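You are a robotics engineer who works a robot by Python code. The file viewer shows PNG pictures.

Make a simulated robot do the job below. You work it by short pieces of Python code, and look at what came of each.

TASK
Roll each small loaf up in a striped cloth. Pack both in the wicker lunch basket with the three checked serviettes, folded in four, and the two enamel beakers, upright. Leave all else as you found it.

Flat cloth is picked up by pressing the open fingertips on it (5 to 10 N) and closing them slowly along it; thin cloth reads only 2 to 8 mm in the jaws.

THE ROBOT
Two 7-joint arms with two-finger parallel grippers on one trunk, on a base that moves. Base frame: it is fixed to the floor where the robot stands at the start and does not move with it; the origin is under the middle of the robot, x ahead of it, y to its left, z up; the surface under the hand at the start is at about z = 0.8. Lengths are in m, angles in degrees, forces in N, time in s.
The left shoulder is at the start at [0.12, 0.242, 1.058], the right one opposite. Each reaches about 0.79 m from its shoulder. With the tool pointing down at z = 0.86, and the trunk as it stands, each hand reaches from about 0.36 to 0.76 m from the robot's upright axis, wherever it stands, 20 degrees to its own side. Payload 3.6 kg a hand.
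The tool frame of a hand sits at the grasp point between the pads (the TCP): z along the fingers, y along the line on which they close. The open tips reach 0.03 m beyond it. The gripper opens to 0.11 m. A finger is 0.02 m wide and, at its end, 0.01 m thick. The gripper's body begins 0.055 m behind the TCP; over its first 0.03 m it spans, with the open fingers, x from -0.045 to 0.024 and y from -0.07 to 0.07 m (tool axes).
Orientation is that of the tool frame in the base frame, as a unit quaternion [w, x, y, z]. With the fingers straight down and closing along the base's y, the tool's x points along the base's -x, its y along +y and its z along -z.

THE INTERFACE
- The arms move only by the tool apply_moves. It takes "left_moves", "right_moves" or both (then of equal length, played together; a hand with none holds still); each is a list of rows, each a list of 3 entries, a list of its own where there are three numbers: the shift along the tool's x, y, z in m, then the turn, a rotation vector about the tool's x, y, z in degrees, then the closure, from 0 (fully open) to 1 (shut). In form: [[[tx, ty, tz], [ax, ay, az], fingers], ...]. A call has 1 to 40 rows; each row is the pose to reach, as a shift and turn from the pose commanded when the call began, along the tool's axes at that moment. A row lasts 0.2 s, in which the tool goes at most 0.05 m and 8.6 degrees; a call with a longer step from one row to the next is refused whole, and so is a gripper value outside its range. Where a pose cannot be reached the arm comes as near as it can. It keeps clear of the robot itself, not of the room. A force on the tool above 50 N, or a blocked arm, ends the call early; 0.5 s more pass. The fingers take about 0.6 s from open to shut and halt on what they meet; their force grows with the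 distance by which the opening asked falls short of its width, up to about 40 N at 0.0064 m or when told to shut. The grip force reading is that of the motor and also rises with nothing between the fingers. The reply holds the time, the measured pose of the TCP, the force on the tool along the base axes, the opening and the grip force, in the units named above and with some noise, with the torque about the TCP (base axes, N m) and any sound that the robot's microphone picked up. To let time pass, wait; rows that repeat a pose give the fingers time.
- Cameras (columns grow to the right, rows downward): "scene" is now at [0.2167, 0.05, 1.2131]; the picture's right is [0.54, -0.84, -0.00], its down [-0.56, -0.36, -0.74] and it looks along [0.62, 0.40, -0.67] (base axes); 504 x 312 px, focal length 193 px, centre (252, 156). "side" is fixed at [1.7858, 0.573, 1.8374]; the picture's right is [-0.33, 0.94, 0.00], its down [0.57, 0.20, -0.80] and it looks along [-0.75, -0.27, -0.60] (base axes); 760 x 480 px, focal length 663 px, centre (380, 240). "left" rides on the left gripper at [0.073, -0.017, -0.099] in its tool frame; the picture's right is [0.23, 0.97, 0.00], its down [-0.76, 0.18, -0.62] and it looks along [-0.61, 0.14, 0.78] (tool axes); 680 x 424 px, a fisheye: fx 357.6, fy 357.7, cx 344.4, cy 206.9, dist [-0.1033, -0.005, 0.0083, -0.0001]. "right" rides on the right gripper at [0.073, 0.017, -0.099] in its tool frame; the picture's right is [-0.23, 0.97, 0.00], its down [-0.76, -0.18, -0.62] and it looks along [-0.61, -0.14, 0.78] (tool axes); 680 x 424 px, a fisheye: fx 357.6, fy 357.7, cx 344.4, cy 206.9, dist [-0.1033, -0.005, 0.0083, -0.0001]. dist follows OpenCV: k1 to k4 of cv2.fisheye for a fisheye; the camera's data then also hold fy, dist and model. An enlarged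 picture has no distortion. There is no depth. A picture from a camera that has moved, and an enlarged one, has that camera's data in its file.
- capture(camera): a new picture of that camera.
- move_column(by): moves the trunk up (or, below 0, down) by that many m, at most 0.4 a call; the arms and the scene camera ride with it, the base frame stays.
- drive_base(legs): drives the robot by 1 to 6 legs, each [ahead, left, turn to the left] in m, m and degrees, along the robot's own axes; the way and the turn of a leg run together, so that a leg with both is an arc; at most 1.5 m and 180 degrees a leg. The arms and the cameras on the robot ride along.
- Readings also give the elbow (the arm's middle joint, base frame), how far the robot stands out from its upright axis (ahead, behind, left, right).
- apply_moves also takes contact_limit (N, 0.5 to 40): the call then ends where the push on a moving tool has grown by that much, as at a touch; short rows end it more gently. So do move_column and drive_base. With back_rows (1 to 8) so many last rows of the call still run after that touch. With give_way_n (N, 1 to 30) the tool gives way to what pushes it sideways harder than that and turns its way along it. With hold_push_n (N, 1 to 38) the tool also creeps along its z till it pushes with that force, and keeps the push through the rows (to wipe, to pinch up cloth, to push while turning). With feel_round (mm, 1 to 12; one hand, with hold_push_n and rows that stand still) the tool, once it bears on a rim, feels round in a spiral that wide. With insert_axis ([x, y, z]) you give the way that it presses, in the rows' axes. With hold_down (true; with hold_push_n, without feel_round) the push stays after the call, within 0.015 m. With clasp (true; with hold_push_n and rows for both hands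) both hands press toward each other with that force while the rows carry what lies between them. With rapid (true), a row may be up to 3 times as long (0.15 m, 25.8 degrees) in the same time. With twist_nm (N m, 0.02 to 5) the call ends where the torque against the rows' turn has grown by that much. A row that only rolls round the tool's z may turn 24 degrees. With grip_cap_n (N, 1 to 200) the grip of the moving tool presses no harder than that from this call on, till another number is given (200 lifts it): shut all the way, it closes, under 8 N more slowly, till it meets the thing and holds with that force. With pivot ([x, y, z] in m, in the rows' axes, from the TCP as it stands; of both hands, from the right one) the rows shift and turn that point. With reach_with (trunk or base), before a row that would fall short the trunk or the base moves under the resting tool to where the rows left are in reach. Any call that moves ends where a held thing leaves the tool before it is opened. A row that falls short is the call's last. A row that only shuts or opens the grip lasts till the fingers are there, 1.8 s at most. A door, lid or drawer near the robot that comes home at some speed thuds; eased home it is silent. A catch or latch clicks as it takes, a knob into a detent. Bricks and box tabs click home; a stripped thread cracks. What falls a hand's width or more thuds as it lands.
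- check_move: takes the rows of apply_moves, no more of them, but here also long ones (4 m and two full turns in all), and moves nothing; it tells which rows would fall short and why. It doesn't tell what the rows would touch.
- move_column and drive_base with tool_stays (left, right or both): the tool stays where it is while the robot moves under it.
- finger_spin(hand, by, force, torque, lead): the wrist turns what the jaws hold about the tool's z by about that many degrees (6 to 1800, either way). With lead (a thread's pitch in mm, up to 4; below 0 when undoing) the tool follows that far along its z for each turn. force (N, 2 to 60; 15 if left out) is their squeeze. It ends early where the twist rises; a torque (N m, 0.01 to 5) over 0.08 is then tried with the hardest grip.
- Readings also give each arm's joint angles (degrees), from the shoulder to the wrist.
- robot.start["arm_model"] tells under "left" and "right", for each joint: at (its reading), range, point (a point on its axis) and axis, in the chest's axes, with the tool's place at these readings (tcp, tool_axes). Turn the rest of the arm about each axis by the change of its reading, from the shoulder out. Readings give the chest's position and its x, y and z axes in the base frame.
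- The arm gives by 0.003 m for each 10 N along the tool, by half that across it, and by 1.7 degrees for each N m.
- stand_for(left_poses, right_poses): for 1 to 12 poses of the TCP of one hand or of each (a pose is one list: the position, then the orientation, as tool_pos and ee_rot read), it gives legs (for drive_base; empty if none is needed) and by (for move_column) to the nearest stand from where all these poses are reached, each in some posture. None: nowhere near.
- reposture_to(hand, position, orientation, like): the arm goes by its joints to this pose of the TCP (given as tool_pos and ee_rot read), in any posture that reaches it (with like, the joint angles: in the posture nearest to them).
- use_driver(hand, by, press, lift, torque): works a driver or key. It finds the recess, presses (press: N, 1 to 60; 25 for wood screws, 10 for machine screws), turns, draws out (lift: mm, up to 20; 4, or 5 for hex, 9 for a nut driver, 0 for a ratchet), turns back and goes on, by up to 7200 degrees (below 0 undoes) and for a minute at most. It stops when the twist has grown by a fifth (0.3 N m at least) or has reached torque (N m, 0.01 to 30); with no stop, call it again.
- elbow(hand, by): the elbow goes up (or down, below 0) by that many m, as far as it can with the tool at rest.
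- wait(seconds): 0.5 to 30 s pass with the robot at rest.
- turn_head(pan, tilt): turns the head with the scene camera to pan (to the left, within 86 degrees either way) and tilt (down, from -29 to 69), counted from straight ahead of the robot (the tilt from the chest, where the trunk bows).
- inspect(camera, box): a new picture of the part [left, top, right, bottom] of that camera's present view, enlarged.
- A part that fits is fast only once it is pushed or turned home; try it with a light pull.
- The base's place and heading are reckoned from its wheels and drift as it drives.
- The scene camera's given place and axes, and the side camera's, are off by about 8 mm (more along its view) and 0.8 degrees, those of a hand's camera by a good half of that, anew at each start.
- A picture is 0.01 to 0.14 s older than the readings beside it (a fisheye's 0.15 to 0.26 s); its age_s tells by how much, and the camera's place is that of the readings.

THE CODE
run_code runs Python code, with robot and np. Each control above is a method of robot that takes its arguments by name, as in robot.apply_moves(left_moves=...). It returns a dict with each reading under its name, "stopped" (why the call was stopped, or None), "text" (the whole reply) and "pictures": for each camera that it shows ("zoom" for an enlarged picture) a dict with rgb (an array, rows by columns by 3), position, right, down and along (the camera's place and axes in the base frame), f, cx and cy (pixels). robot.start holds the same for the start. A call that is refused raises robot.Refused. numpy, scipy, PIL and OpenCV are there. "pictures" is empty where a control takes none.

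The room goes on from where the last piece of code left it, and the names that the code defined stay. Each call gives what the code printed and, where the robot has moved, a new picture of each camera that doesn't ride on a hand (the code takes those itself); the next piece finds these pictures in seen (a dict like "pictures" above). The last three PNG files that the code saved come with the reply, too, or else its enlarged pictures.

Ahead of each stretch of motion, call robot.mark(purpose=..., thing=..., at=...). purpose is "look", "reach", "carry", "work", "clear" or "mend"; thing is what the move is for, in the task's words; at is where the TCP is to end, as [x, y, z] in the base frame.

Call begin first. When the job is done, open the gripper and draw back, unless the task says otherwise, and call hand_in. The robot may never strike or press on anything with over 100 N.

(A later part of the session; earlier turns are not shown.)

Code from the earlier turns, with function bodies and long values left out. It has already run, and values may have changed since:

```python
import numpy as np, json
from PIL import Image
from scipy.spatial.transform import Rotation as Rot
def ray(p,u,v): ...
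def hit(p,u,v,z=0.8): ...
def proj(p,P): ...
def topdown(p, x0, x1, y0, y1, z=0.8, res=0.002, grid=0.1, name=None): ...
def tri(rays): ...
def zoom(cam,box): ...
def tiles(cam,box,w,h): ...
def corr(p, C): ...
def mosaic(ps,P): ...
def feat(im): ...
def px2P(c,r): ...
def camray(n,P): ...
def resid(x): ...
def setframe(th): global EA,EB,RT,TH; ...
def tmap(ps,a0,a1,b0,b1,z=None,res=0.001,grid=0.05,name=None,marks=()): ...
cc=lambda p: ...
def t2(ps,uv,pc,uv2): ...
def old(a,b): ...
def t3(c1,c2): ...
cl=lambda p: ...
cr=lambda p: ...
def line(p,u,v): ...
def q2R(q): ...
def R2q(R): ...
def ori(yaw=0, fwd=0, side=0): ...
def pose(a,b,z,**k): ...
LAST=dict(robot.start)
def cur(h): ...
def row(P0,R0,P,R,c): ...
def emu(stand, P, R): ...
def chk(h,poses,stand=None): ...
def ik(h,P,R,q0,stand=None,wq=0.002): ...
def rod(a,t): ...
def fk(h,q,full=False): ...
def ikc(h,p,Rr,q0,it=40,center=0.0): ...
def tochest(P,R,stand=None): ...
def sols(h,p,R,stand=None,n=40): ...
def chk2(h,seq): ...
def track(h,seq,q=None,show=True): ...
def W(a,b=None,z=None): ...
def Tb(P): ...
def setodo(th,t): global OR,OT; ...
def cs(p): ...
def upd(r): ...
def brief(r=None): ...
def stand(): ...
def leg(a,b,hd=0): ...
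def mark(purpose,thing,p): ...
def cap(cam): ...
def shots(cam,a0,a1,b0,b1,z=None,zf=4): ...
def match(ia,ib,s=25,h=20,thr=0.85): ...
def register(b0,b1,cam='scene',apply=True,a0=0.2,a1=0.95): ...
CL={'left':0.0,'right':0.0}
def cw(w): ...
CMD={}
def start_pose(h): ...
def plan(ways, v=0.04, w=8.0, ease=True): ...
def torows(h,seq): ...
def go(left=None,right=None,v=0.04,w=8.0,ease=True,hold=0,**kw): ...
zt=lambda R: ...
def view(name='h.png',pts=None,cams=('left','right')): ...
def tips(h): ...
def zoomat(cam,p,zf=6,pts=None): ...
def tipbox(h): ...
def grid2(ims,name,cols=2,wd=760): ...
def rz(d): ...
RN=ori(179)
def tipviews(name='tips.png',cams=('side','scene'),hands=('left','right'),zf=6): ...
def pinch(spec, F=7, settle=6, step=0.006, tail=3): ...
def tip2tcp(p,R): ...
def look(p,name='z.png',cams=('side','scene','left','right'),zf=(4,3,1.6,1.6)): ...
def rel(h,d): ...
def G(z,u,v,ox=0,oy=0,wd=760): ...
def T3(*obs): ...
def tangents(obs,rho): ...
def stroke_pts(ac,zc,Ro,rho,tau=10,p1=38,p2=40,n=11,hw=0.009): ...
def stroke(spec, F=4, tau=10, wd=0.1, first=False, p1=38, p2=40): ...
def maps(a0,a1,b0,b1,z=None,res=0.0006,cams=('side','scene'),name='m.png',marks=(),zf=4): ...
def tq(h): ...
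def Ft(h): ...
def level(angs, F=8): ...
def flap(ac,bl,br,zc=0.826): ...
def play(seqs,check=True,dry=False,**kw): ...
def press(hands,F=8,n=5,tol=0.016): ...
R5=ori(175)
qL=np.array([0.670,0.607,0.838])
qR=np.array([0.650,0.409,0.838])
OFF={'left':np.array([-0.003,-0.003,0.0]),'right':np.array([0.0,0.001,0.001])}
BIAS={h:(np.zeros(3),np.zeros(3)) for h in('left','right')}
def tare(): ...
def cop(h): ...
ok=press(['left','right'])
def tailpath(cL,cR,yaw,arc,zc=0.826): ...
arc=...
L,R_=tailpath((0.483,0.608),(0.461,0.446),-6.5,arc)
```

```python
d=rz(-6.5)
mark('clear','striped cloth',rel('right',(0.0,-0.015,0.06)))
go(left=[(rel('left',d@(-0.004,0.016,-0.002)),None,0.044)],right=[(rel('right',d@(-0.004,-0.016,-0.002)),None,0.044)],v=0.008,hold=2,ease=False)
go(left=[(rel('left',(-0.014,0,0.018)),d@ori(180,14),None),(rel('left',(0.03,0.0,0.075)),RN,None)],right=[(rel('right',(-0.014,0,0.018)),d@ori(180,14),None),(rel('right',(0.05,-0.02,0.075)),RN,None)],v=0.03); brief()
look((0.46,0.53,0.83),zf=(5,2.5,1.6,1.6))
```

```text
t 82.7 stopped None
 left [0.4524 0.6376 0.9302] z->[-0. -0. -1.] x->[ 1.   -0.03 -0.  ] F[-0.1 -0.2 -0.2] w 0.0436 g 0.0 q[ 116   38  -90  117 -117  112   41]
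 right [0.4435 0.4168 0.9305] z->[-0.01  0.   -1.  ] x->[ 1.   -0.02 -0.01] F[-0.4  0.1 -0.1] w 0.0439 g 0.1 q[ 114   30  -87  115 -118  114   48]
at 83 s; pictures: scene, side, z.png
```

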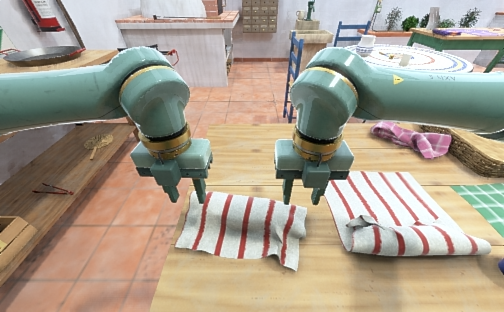

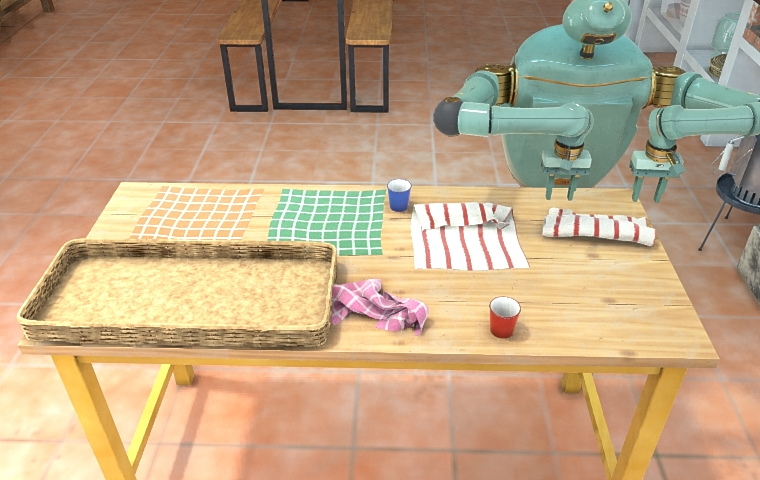

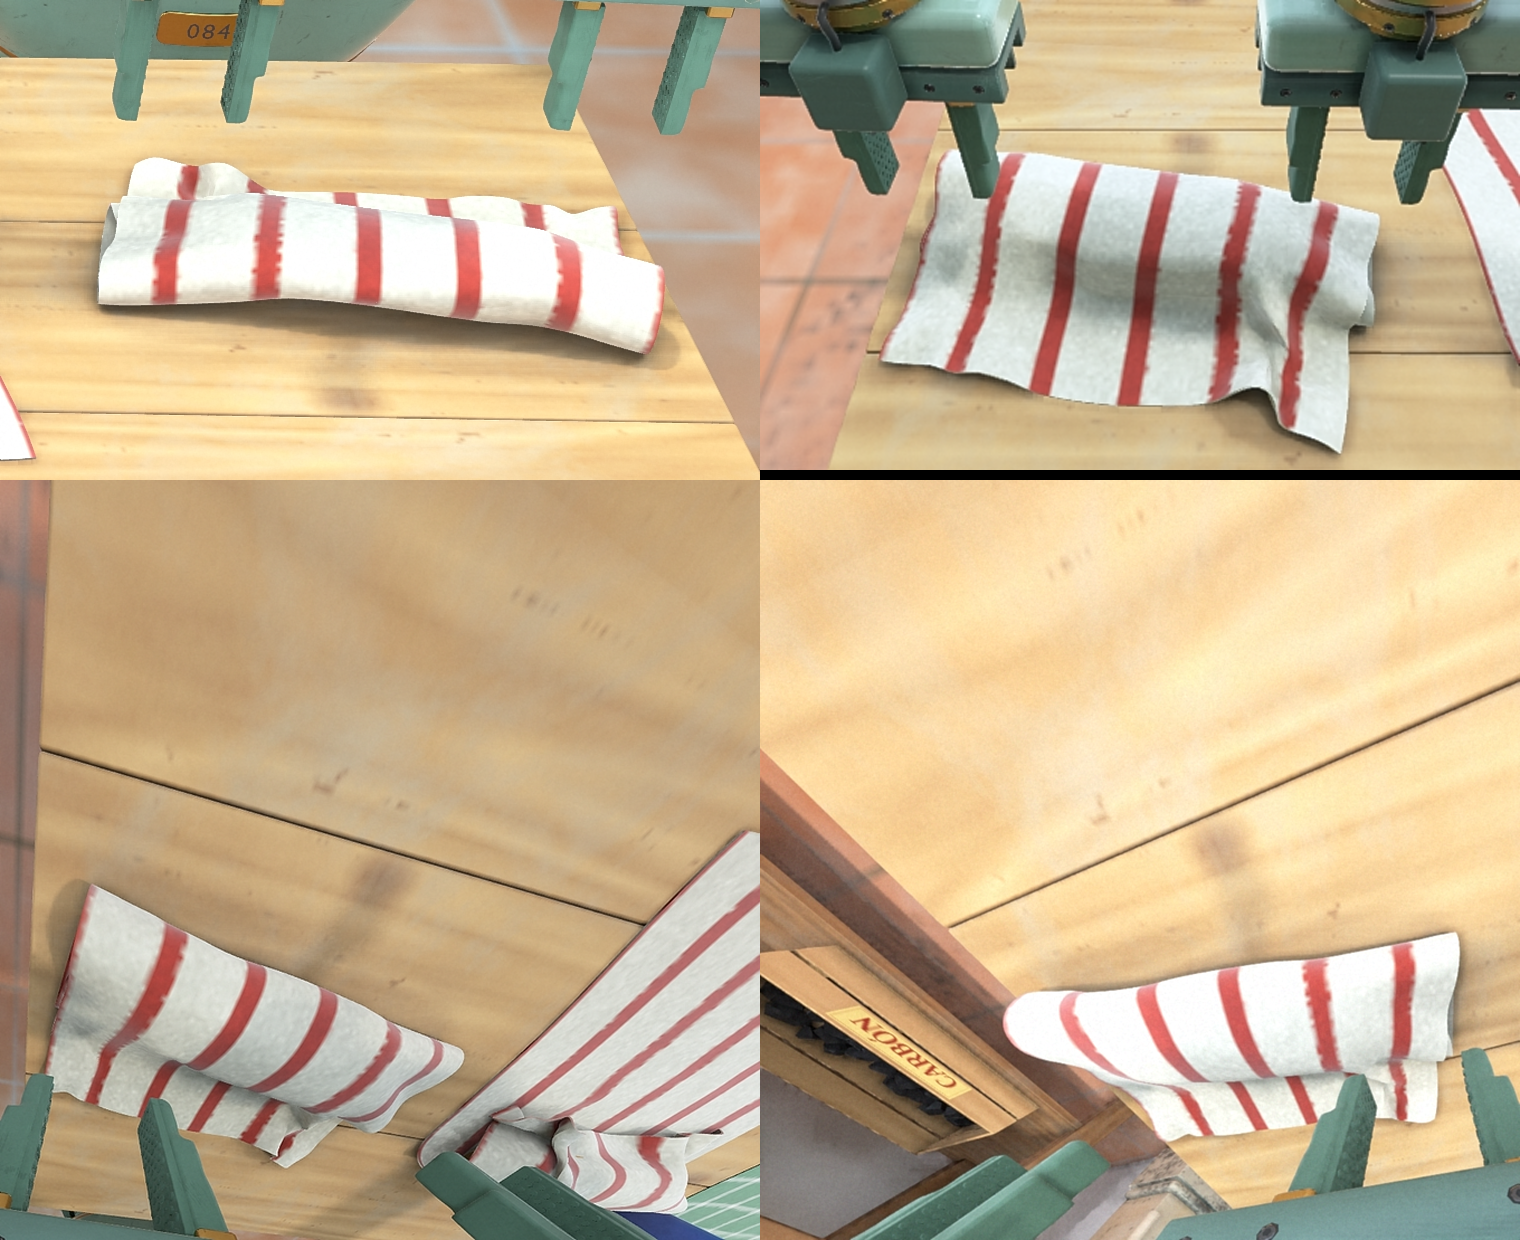

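```python
mark('reach','striped cloth',(0.608,0.09,0.833))
r=upd(robot.drive_base(legs=[leg(-0.068,0.19)])); CMD.clear(); print(r['stopped'],stand())
A,B=register(-0.45,0.70); print(stand()); brief()
maps(0.3,0.68,0.0,0.4)
```

```text
None [-0.06367377  0.19310686  0.18353118]
scene n 169 inl 100 rot 0.13 scale 0.9996 shift(table) [-0.0031 -0.0027] spread [0.09 0.14]
[-0.05975886  0.19689553  0.05396593]
t 85.0 stopped None
 left [0.401  0.3311 0.9301] z->[-0. -0. -1.] x->[ 1.   -0.01 -0.  ] F[-0.3  0.2 -0.1] w 0.0436 g 0.1 q[ 116   38  -90  117 -117  112   42]
 right [0.3938 0.1099 0.931 ] z->[-0.  0. -1.] x->[ 1.   -0.01 -0.  ] F[ 0.1 -0.1  0. ] w 0.0439 g 0.0 q[ 114   30  -87  115 -118  114   48]
at 85 s; pictures: scene, side, m.png
```

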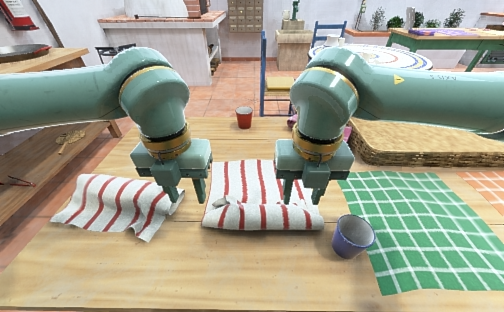

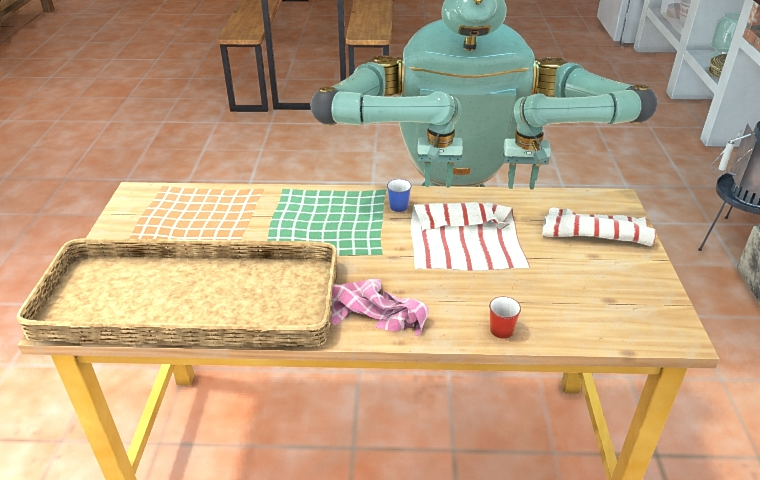

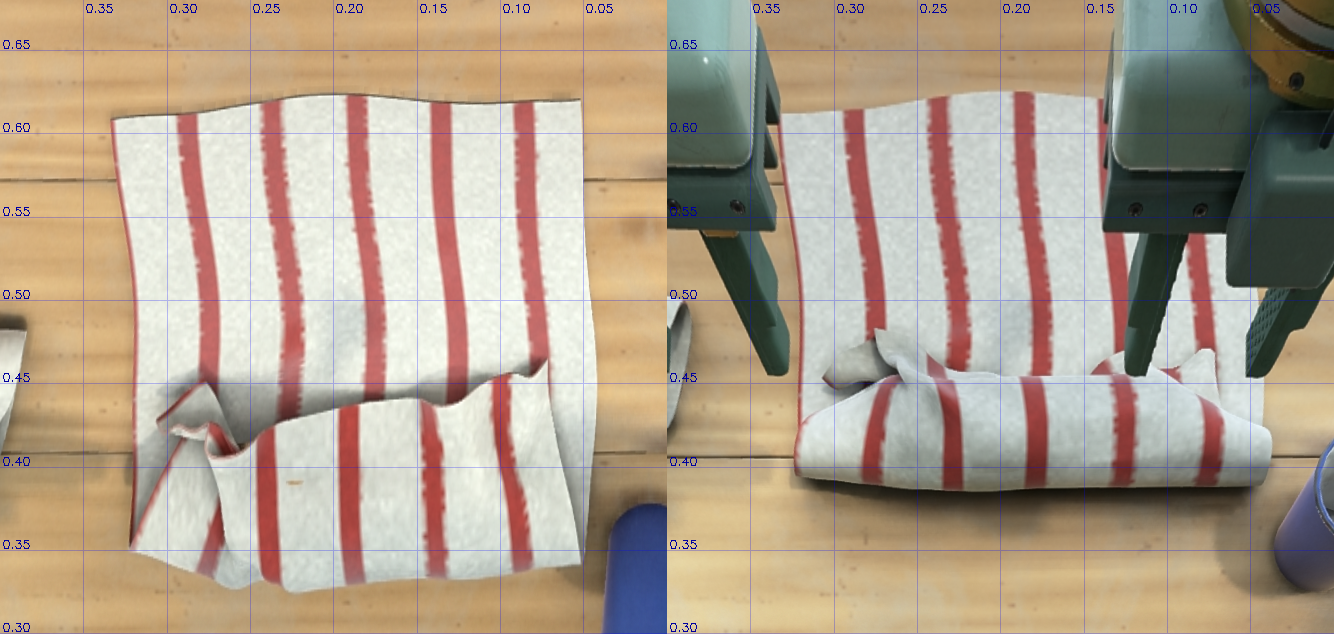

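```python
def rx(d): return Rot.from_rotvec(EA*np.radians(d)).as_matrix()
RLp=rx(0.6)@ori(182);RRp=rx(0.3)@ori(182)
qL=np.array([0.599,0.294,0.839]);qR=np.array([0.607,0.092,0.838])
arc=[(0.186,-0.004,0),(0.157,0.04,0),(0.10,0.086,2),(0.03,0.103,5),(-0.027,0.084,9),(-0.050,0.048,13),(-0.055,0.022,15),(-0.052,0.003,15)]
L,R_=tailpath((0.402,0.270),(0.408,0.104),2,arc)
wl=[(qL-OFF['left']+[-0.05,0.005,0.055],RLp,0.044),(qL-OFF['left']+[-0.004,0,0.015],RLp,0.044),(qL-OFF['left'],RLp,0.044)];wr=[(qR-OFF['right']+[-0.05,0,0.055],RRp,0.044),(qR-OFF['right']+[-0.004,0,0.015],RRp,0.044),(qR-OFF['right'],RRp,0.044)]
go(left=wl+L,right=wr+R_,dry=True)
mark('reach','striped cloth',qR)
go(left=wl,right=wr,v=[0.04,0.035,0.015]); brief(); tare()
mark('work','striped cloth',(0.607,0.11,0.833))
ok=press(['left','right']); print(ok)
if ok:
    d=rz(2)@np.array([0,0.018,0])
    pinch({'left':(rel('left',(0,0,0)),-d),'right':(rel('right',(0,0,0)),d)},F=8,settle=1); brief()
look((0.6,0.19,0.81),cams=('side','scene'),zf=(5,3.5))
```

```text
17 rows every row is in reach
t 87.4 stopped None
 left [0.6026 0.3    0.8385] z->[-0.    0.01 -1.  ] x->[1.   0.03 0.  ] F[-0.1 -0.3  0. ] w 0.0436 g 0.0 q[ 106   11  -98   54 -118  102   13]
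 right [0.6073 0.091  0.8367] z->[ 0.    0.01 -1.  ] x->[1.   0.03 0.  ] F[-0.1 -0.1  0.3] w 0.0439 g 0.0 q[ 106   11  -97   52 -117  102    8]
tare {'left': (array([ 0. , -0.3,  0. ]), array([0.05, 0.01, 0.01])), 'right': (array([-0.1, -0.1,  0.3]), array([ 0.02, -0.01,  0.  ]))}
cop {'left': (0.0094, array([-1.1,  1.1,  8.2]), array([ 0.004,  0.012, -1.   ])), 'right': (0.0065, array([-1.2, -0.5,  8. ]), array([ 0.003,  0.006, -1.   ]))}
True
t 91.1 stopped None
 left [0.6029 0.2826 0.8349] z->[ 0.    0.01 -1.  ] x->[1.   0.04 0.  ] F[-1.3  1.9  8.5] w 0.0026 g 13.7 q[ 106    8  -98   50 -118  102   13]
 right [0.6065 0.1088 0.8329] z->[ 0.  0. -1.] x->[1.   0.03 0.  ] F[-0.5 -2.3  8.3] w 0.0028 g 8.3 q[ 105    8  -97   50 -117  101    8]
at 91 s; pictures: scene, side, z.png
```

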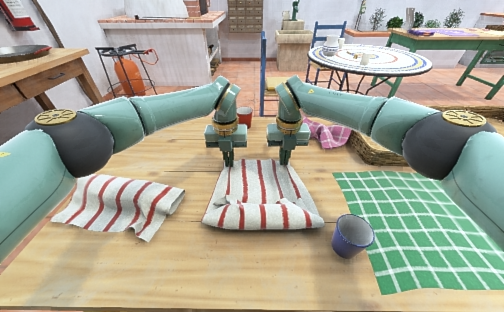

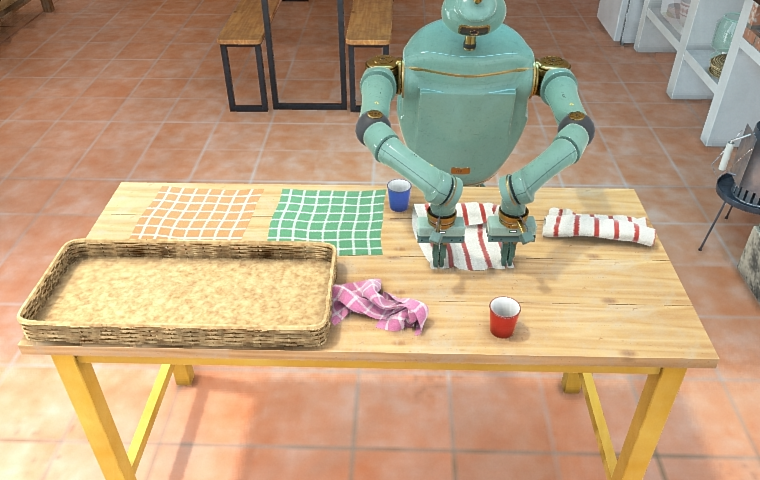

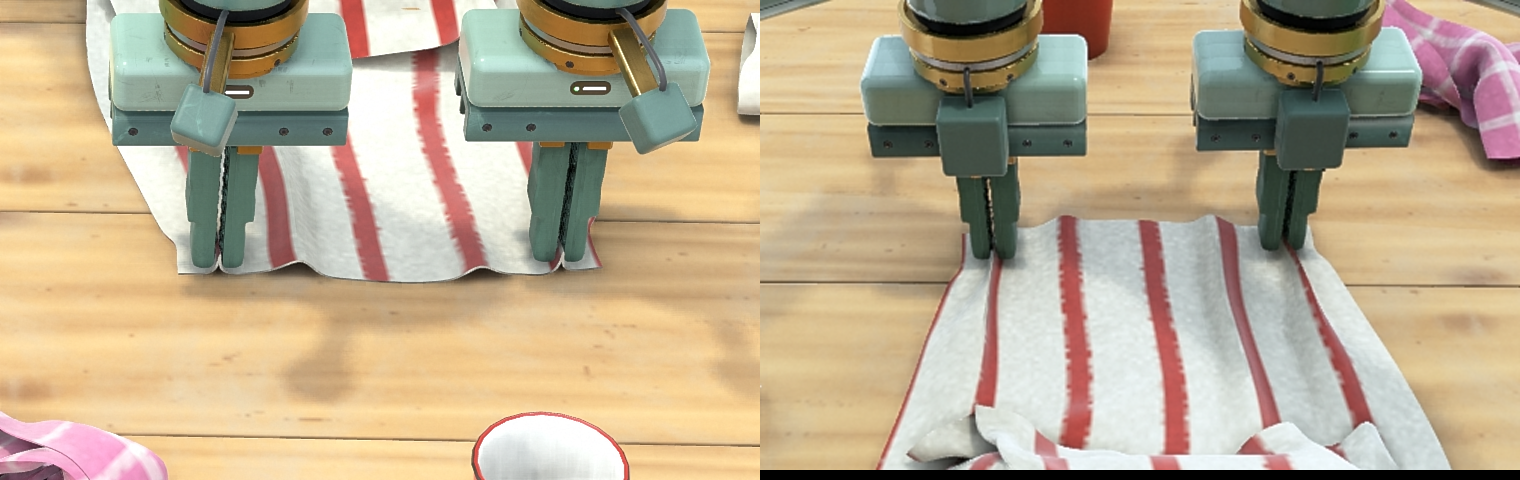

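```python
L,R_=tailpath((0.402,0.272),(0.408,0.101),2,arc)
mark('work','striped cloth',R_[-1][0])
go(left=L,right=R_,v=0.025,hold=1); brief()
i1=zoomat('side',(0.40,0.19,0.83),5)[1]; i2=zoomat('right',(0.39,0.15,0.83),1.6)[1]
grid2([i1,i2],'z.png')
```

```text
t 95.5 stopped None
 left [0.3462 0.275  0.8561] z->[ 0.26  0.01 -0.97] x->[0.97 0.03 0.26] F[ 0.1 -0.1  0.1] w 0.0026 g 13.8 q[ 110   27  -98  134 -140  107   75]
 right [0.3482 0.0976 0.8546] z->[ 0.26  0.   -0.97] x->[0.97 0.03 0.26] F[ 0.4 -0.1  0.3] w 0.0028 g 8.0 q[ 109   33  -97  136 -141  106   69]
at 96 s; pictures: scene, side, z.png
```

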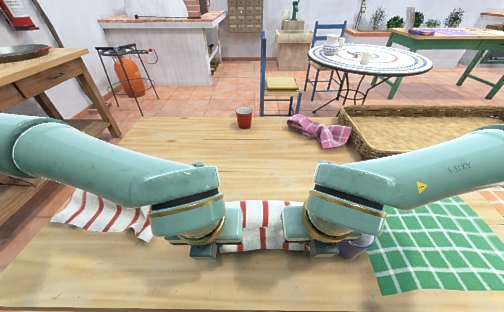

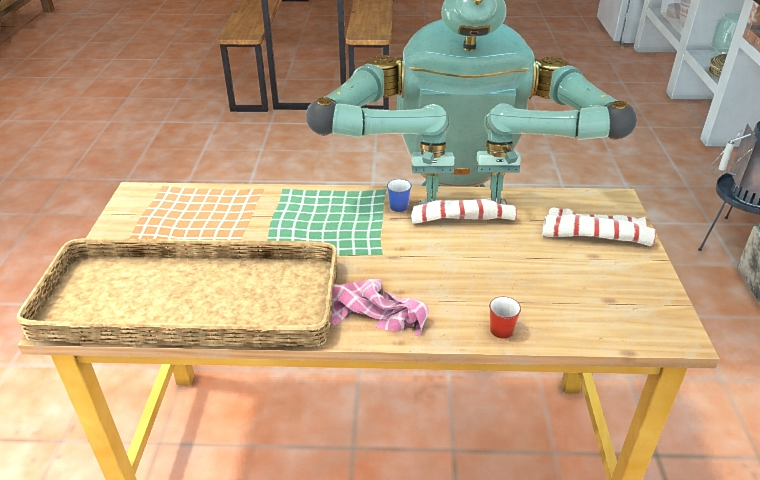

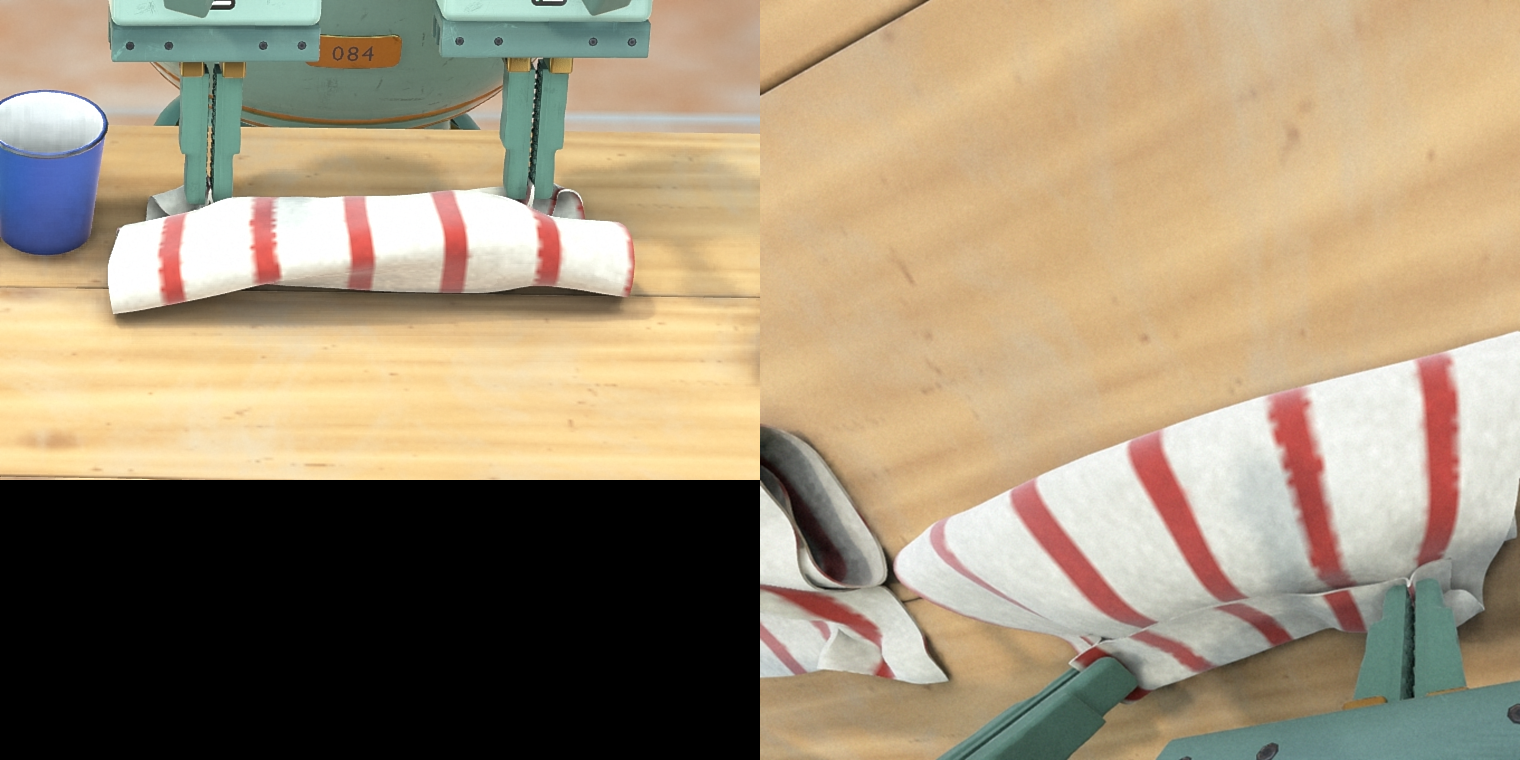

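```python
d=rz(2)
mark('clear','striped cloth',(0.40,0.13,0.93))
go(left=[(rel('left',d@(-0.004,0.016,-0.002)),None,0.044)],right=[(rel('right',d@(-0.004,-0.012,-0.002)),None,0.044)],v=0.008,hold=2,ease=False)
go(left=[(rel('left',(-0.012,0,0.018)),d@ori(180,10),None),(rel('left',(0.01,0.04,0.07)),ori(170),0.06),((0.455,0.50,0.935),ori(120),0.1)],right=[(rel('right',(-0.012,0.002,0.018)),d@ori(180,10),None),(rel('right',(0.01,0.02,0.07)),ori(-170),0.06),((0.40,0.16,0.935),ori(-120),0.1)],v=[0.03,0.035,0.045]); brief()
maps(0.28,0.58,0.0,0.72,res=0.0005)
look((0.44,0.36,0.83),cams=('left','right'),zf=(1.3,1.3))
```

```text
t 99.5 stopped None
 left [0.4563 0.4995 0.9331] z->[-0.  0. -1.] x->[ 0.5  -0.86 -0.  ] F[-0.2 -0.2 -0.3] w 0.1006 g 0.0 q[ 127   58 -105  106 -114  109  -48]
 right [0.4001 0.1604 0.9332] z->[ 0. -0. -1.] x->[ 0.5   0.87 -0.  ] F[-0.1  0.   0.1] w 0.1006 g 0.0 q[ 121   20  -94  108 -110  106   -7]
at 99 s; pictures: scene, side, m.png, z.png
```

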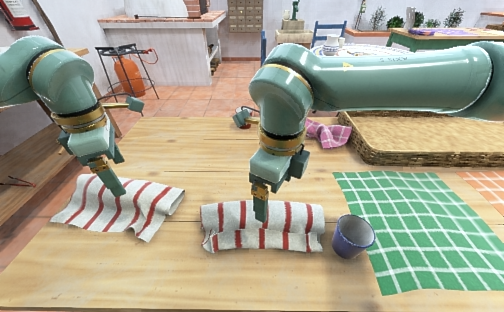

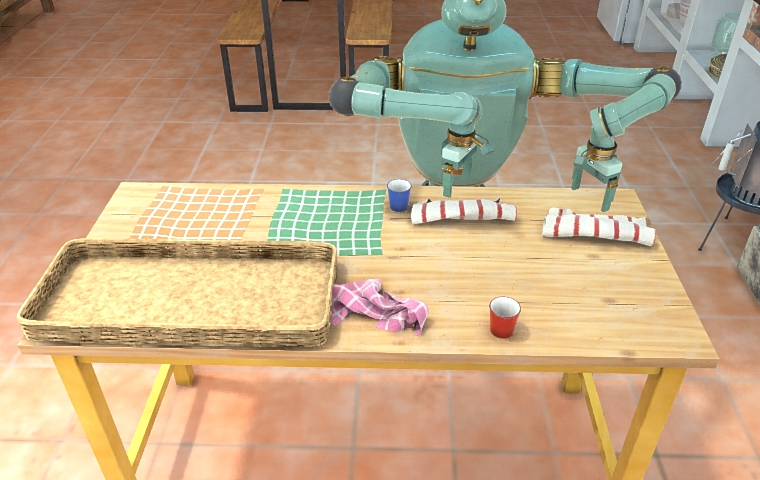

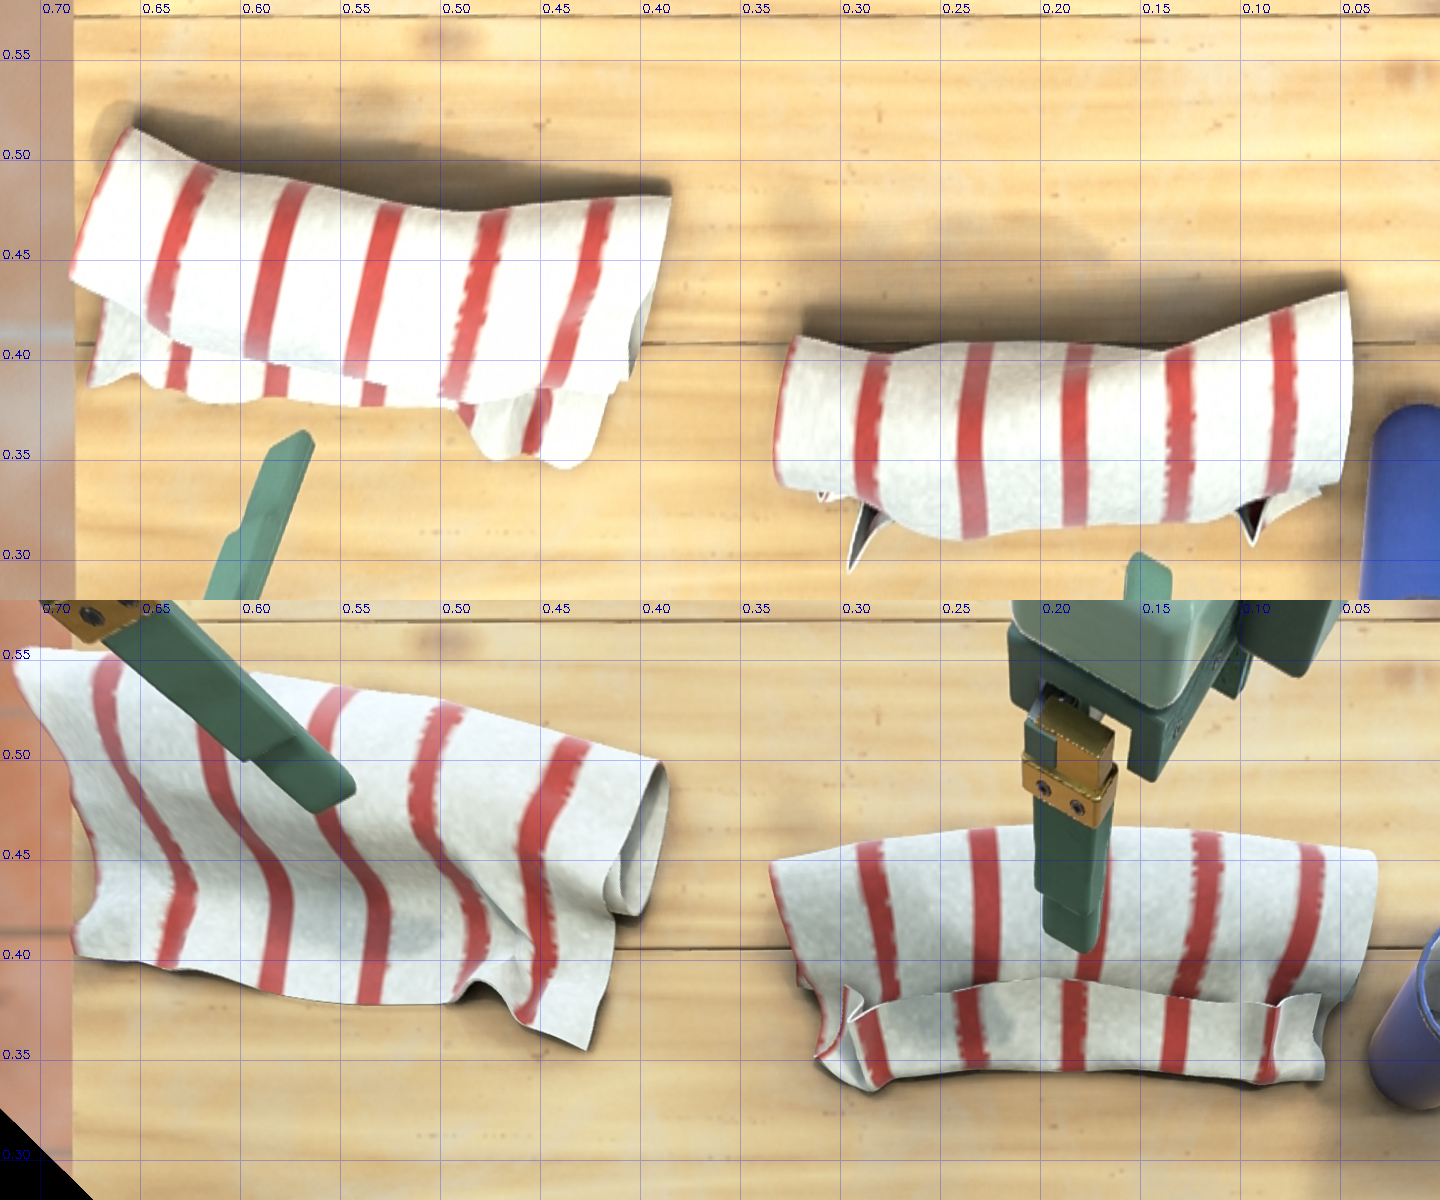

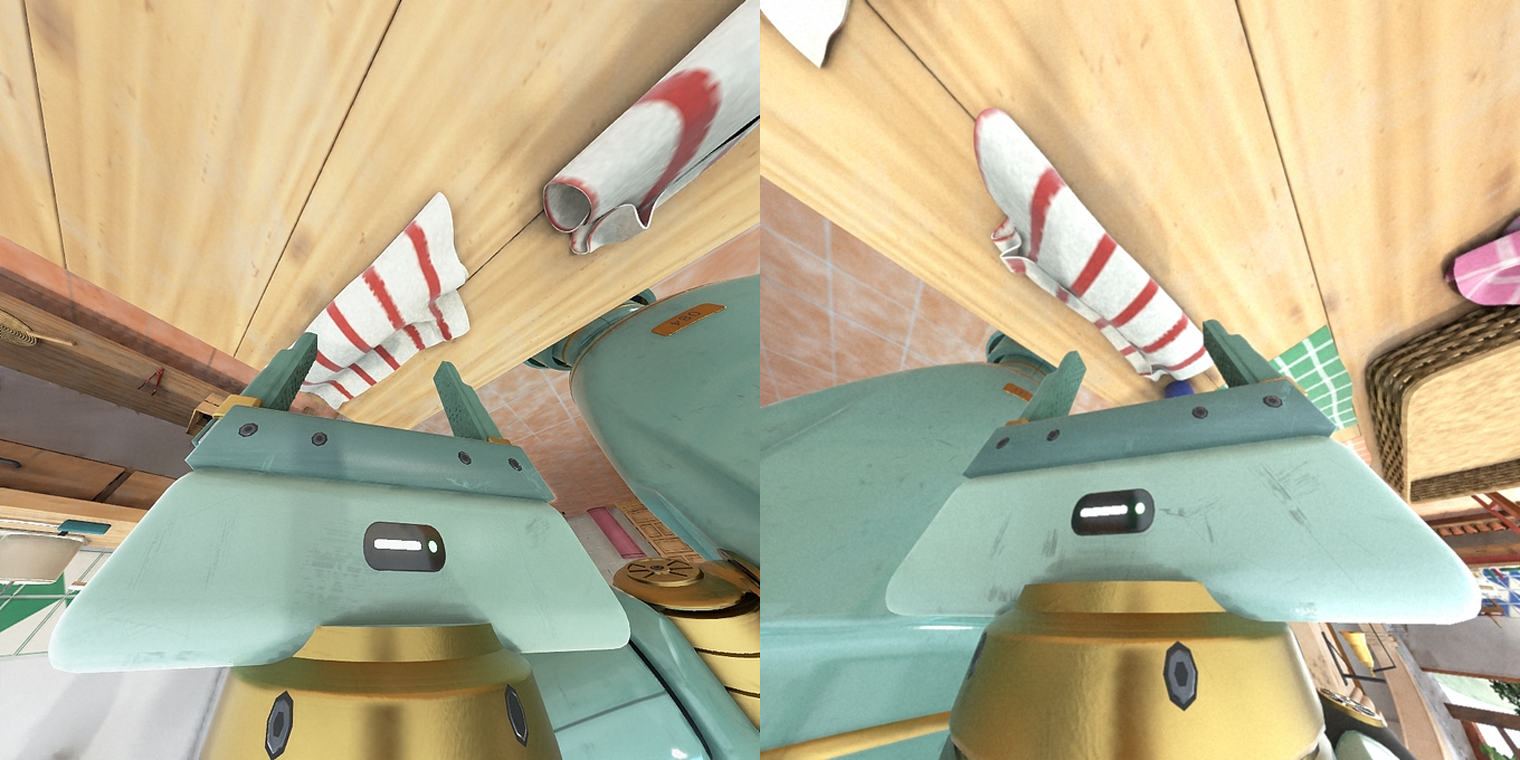

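```python
z1,i1=zoomat('scene',(0.38,0.19,0.83),3.3); z2,i2=zoomat('left',(0.38,0.25,0.83),3); z3,i3=zoomat('right',(0.37,0.2,0.83),2.8); z4,i4=zoomat('side',(0.38,0.19,0.83),6)
grid2([i1,i4,i2,i3],'z.png')
```

```text
at 99 s; pictures: z.png
```

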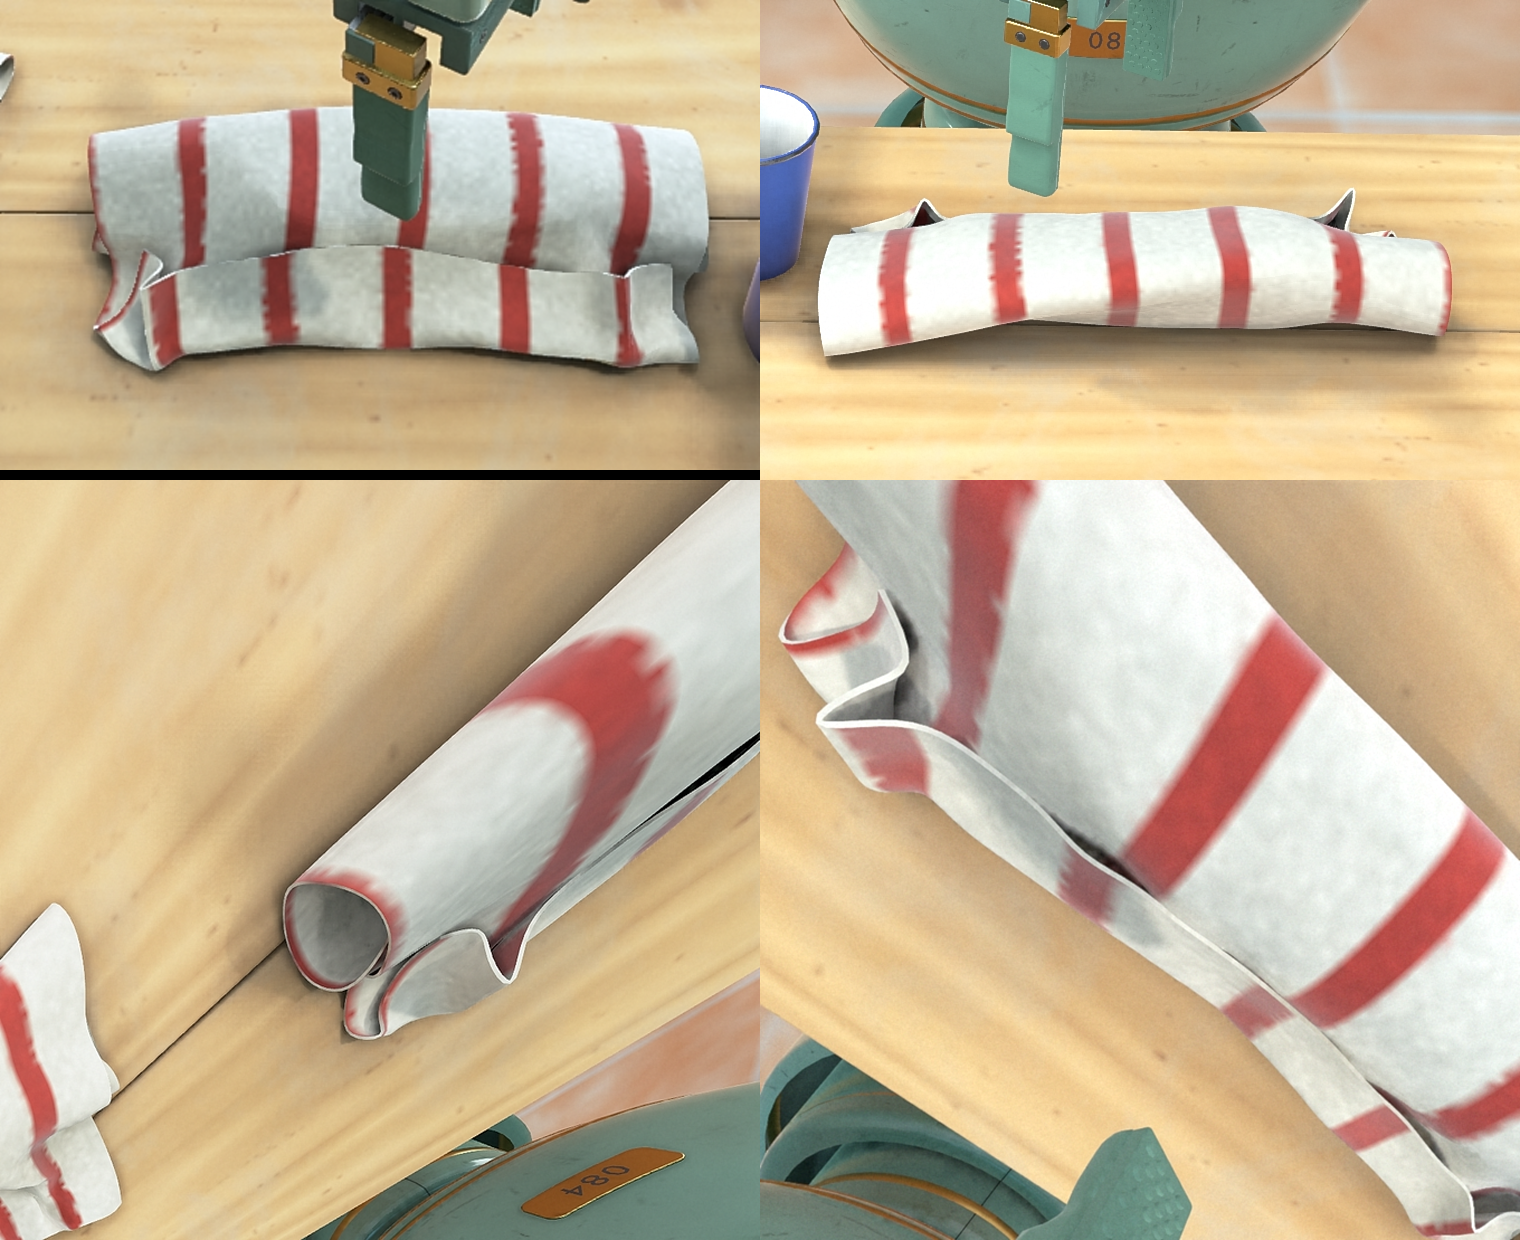

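```python
OFF={'left':np.array([-0.003,-0.004,0.0]),'right':np.array([0.0,0.001,0.001])}
RgL=rz(-8)@ori(90,0); RgR=rz(1)@ori(-90,-12)
cL=np.array([0.472,0.530,0.827]); cR=np.array([0.402,0.190,0.827])
gL=cL+(0.016-0.03)*zt(RgL)-OFF['left']; gR=cR+(0.011-0.03)*zt(RgR)-OFF['right']
mark('reach','rolled loaves',gR)
go(left=[(gL-0.05*zt(RgL),RgL,0.092),(gL,RgL,0.088)],right=[(gR-0.05*zt(RgR)+[-0.003,0,0],RgR,0.098),(gR,RgR,0.094)],v=[0.035,0.018]); brief()
i1=zoomat('left',cL,1.8)[1]; i2=zoomat('right',cR,1.8)[1]
assert max(np.linalg.norm(Ft('left')),np.linalg.norm(Ft('right')))<6
go(left=[(None,None,0.0)],right=[(None,None,0.0)],grip_cap_n=15,ease=False,hold=2); brief()
i3=zoomat('left',cL,1.8)[1]; i4=zoomat('right',cR,1.8)[1]; grid2([i1,i2,i3,i4],'z.png')
```

```text
t 101.5 stopped None
 left [0.4754 0.5329 0.8396] z->[-0.    0.01 -1.  ] x->[-0.14 -0.99 -0.01] F[ 0.3 -0.4  0. ] w 0.0886 g 0.0 q[ 117   59 -110  101 -115   94  -86]
 right [0.4066 0.1894 0.8434] z->[-0.21 -0.01 -0.98] x->[-0.02  1.   -0.  ] F[ 0.4 -0.7  2.4] w 0.0946 g 0.0 q[ 111   13 -100   94 -105   99  -43]
t 106.0 stopped None
 left [0.4754 0.5337 0.8396] z->[ 0.01  0.   -1.  ] x->[-0.13 -0.99 -0.  ] F[ 0.1 -0.3 -0.3] w 0.0569 g 11.9 q[ 117   59 -110  101 -115   94  -86]
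 right [0.4061 0.1891 0.8423] z->[-0.21 -0.01 -0.98] x->[-0.02  1.   -0.  ] F[-0.9 -0.3  1.6] w 0.0530 g 12.0 q[ 110   13 -101   94 -105   99  -43]
at 106 s; pictures: scene, side, z.png
```

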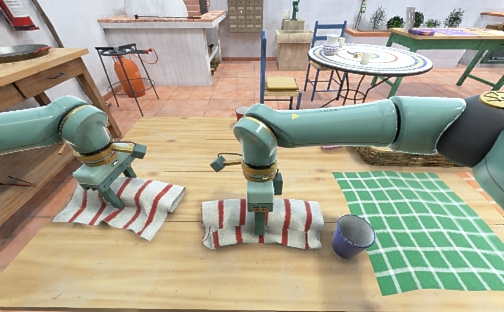

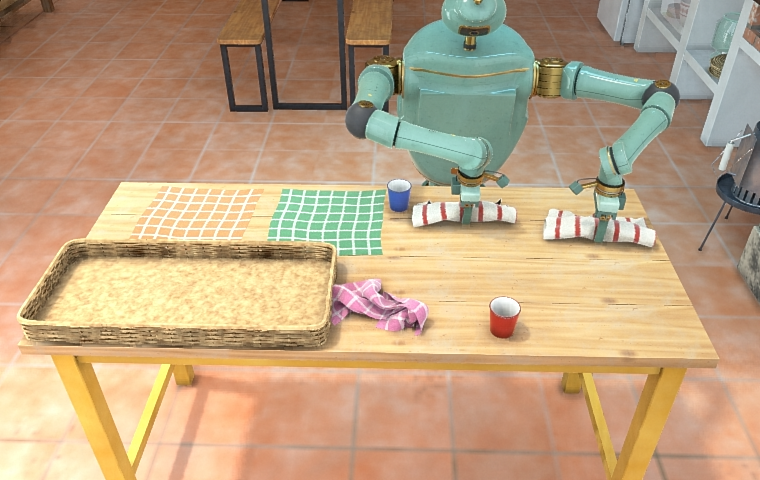

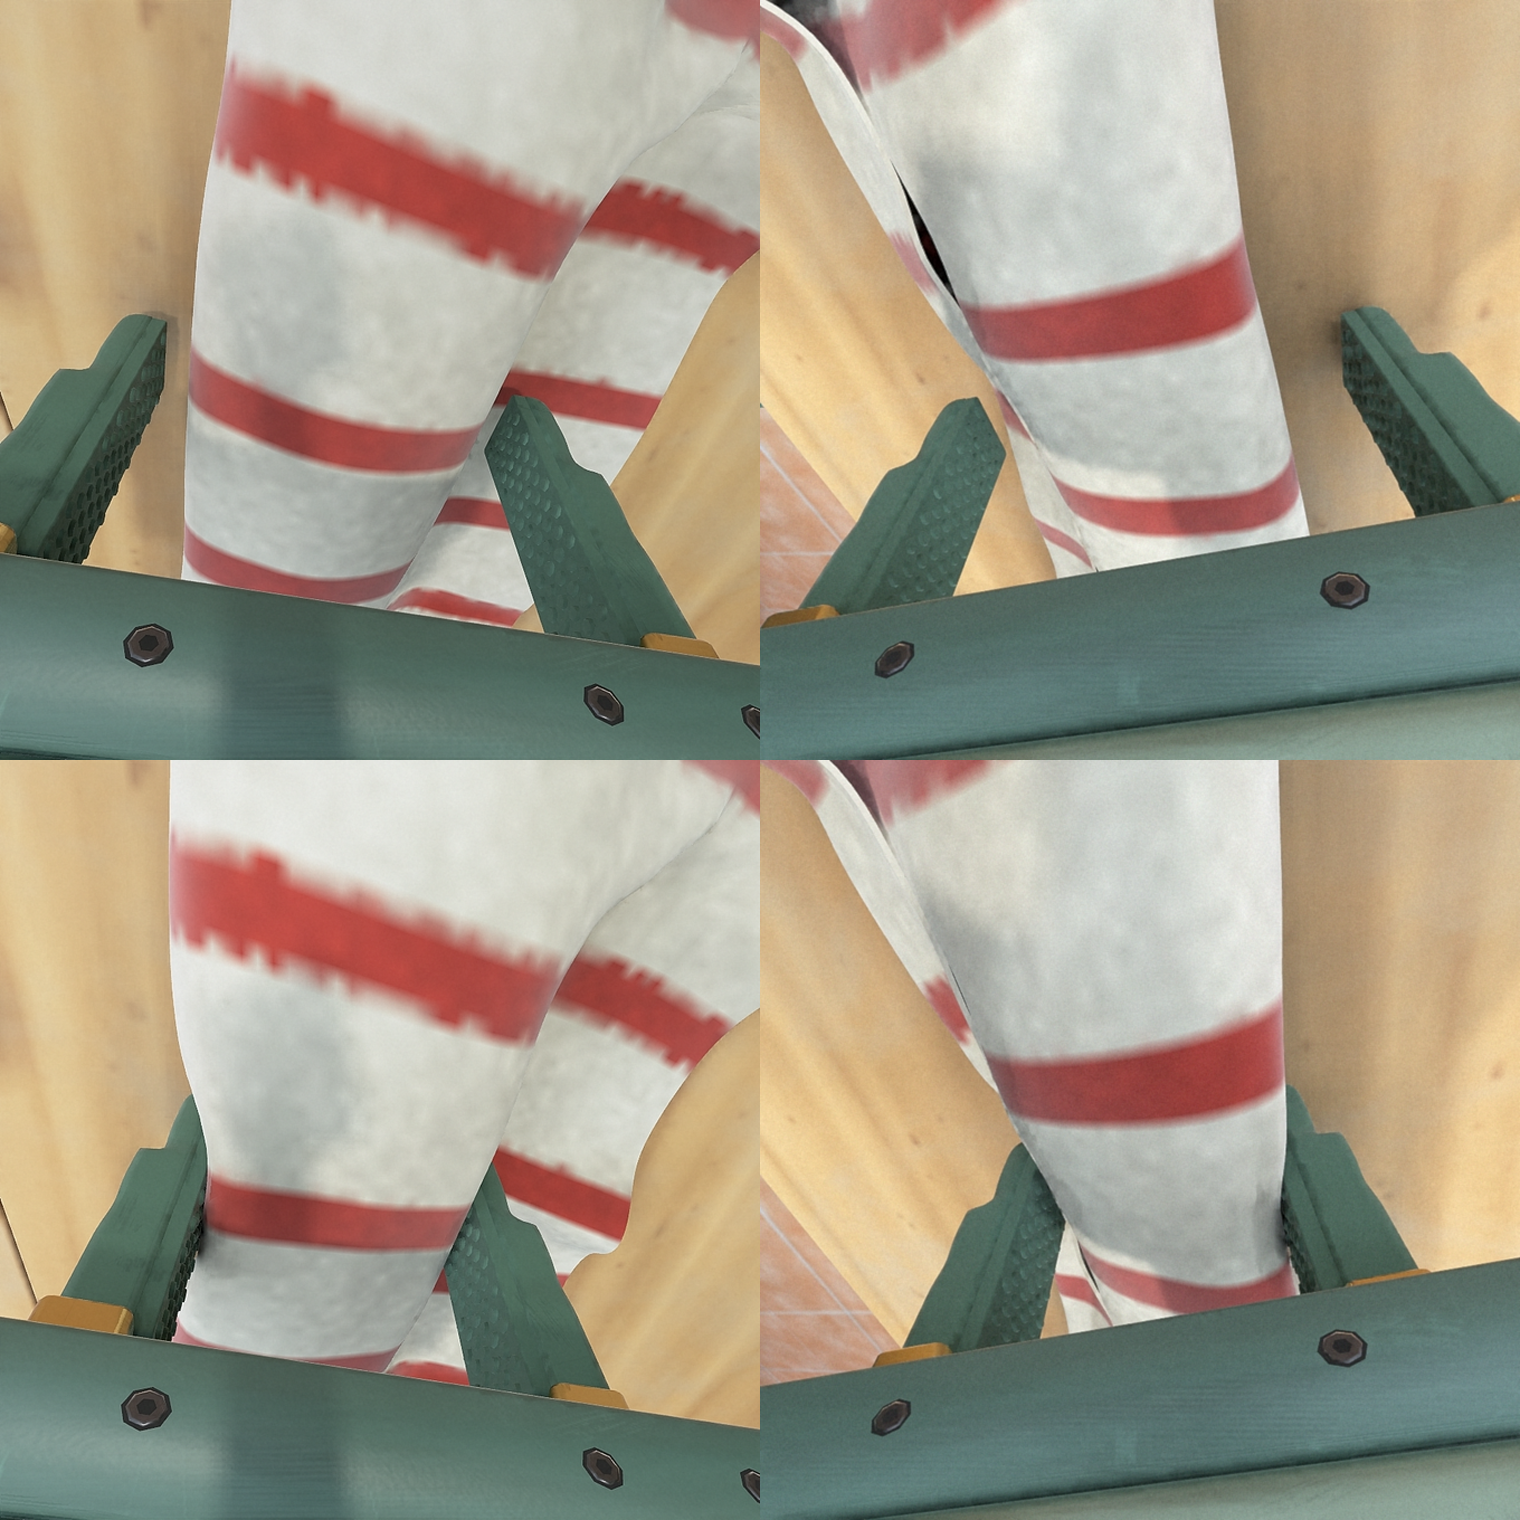

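```python
s=stand()
mark('carry','rolled loaves',(0.50,s[1]-0.16,0.97))
go(left=[(rel('left',(0,0,0.05)),None,None),((0.51,s[1]+0.17,0.97),ori(90,8),None)],right=[(rel('right',(0,0,0.05)),None,None),((0.51,s[1]-0.15,0.975),ori(-90,0),None)],v=[0.025,0.035],hold=1); brief()
look((0.5,0.2,0.93),zf=(3,1.6,1.3,1.3))
im1=tmap(shots('side',0.5,0.95,-0.9,-0.05,z=0.861),0.5,0.95,-0.9,-0.05,z=0.861,res=0.0007)
im2=tmap(shots('side',0.5,0.95,-0.9,-0.05,z=0.806),0.5,0.95,-0.9,-0.05,z=0.806,res=0.0007)
Image.fromarray(np.vstack([im1,im2])).save('m.png')
```

```text
t 108.9 stopped None
 left [0.5107 0.3668 0.9684] z->[ 0.14  0.   -0.99] x->[-0.01 -1.   -0.  ] F[-0.1 -0.1 -1.2] w 0.0570 g 13.1 q[ 127   36 -100   97 -113  104  -64]
 right [0.5103 0.0467 0.9733] z->[-0.  0. -1.] x->[-0.  1.  0.] F[ 0.  -0.2 -0.9] w 0.0530 g 12.5 q[ 129   30 -104   88 -105  108  -69]
at 109 s; pictures: scene, side, z.png, m.png
```

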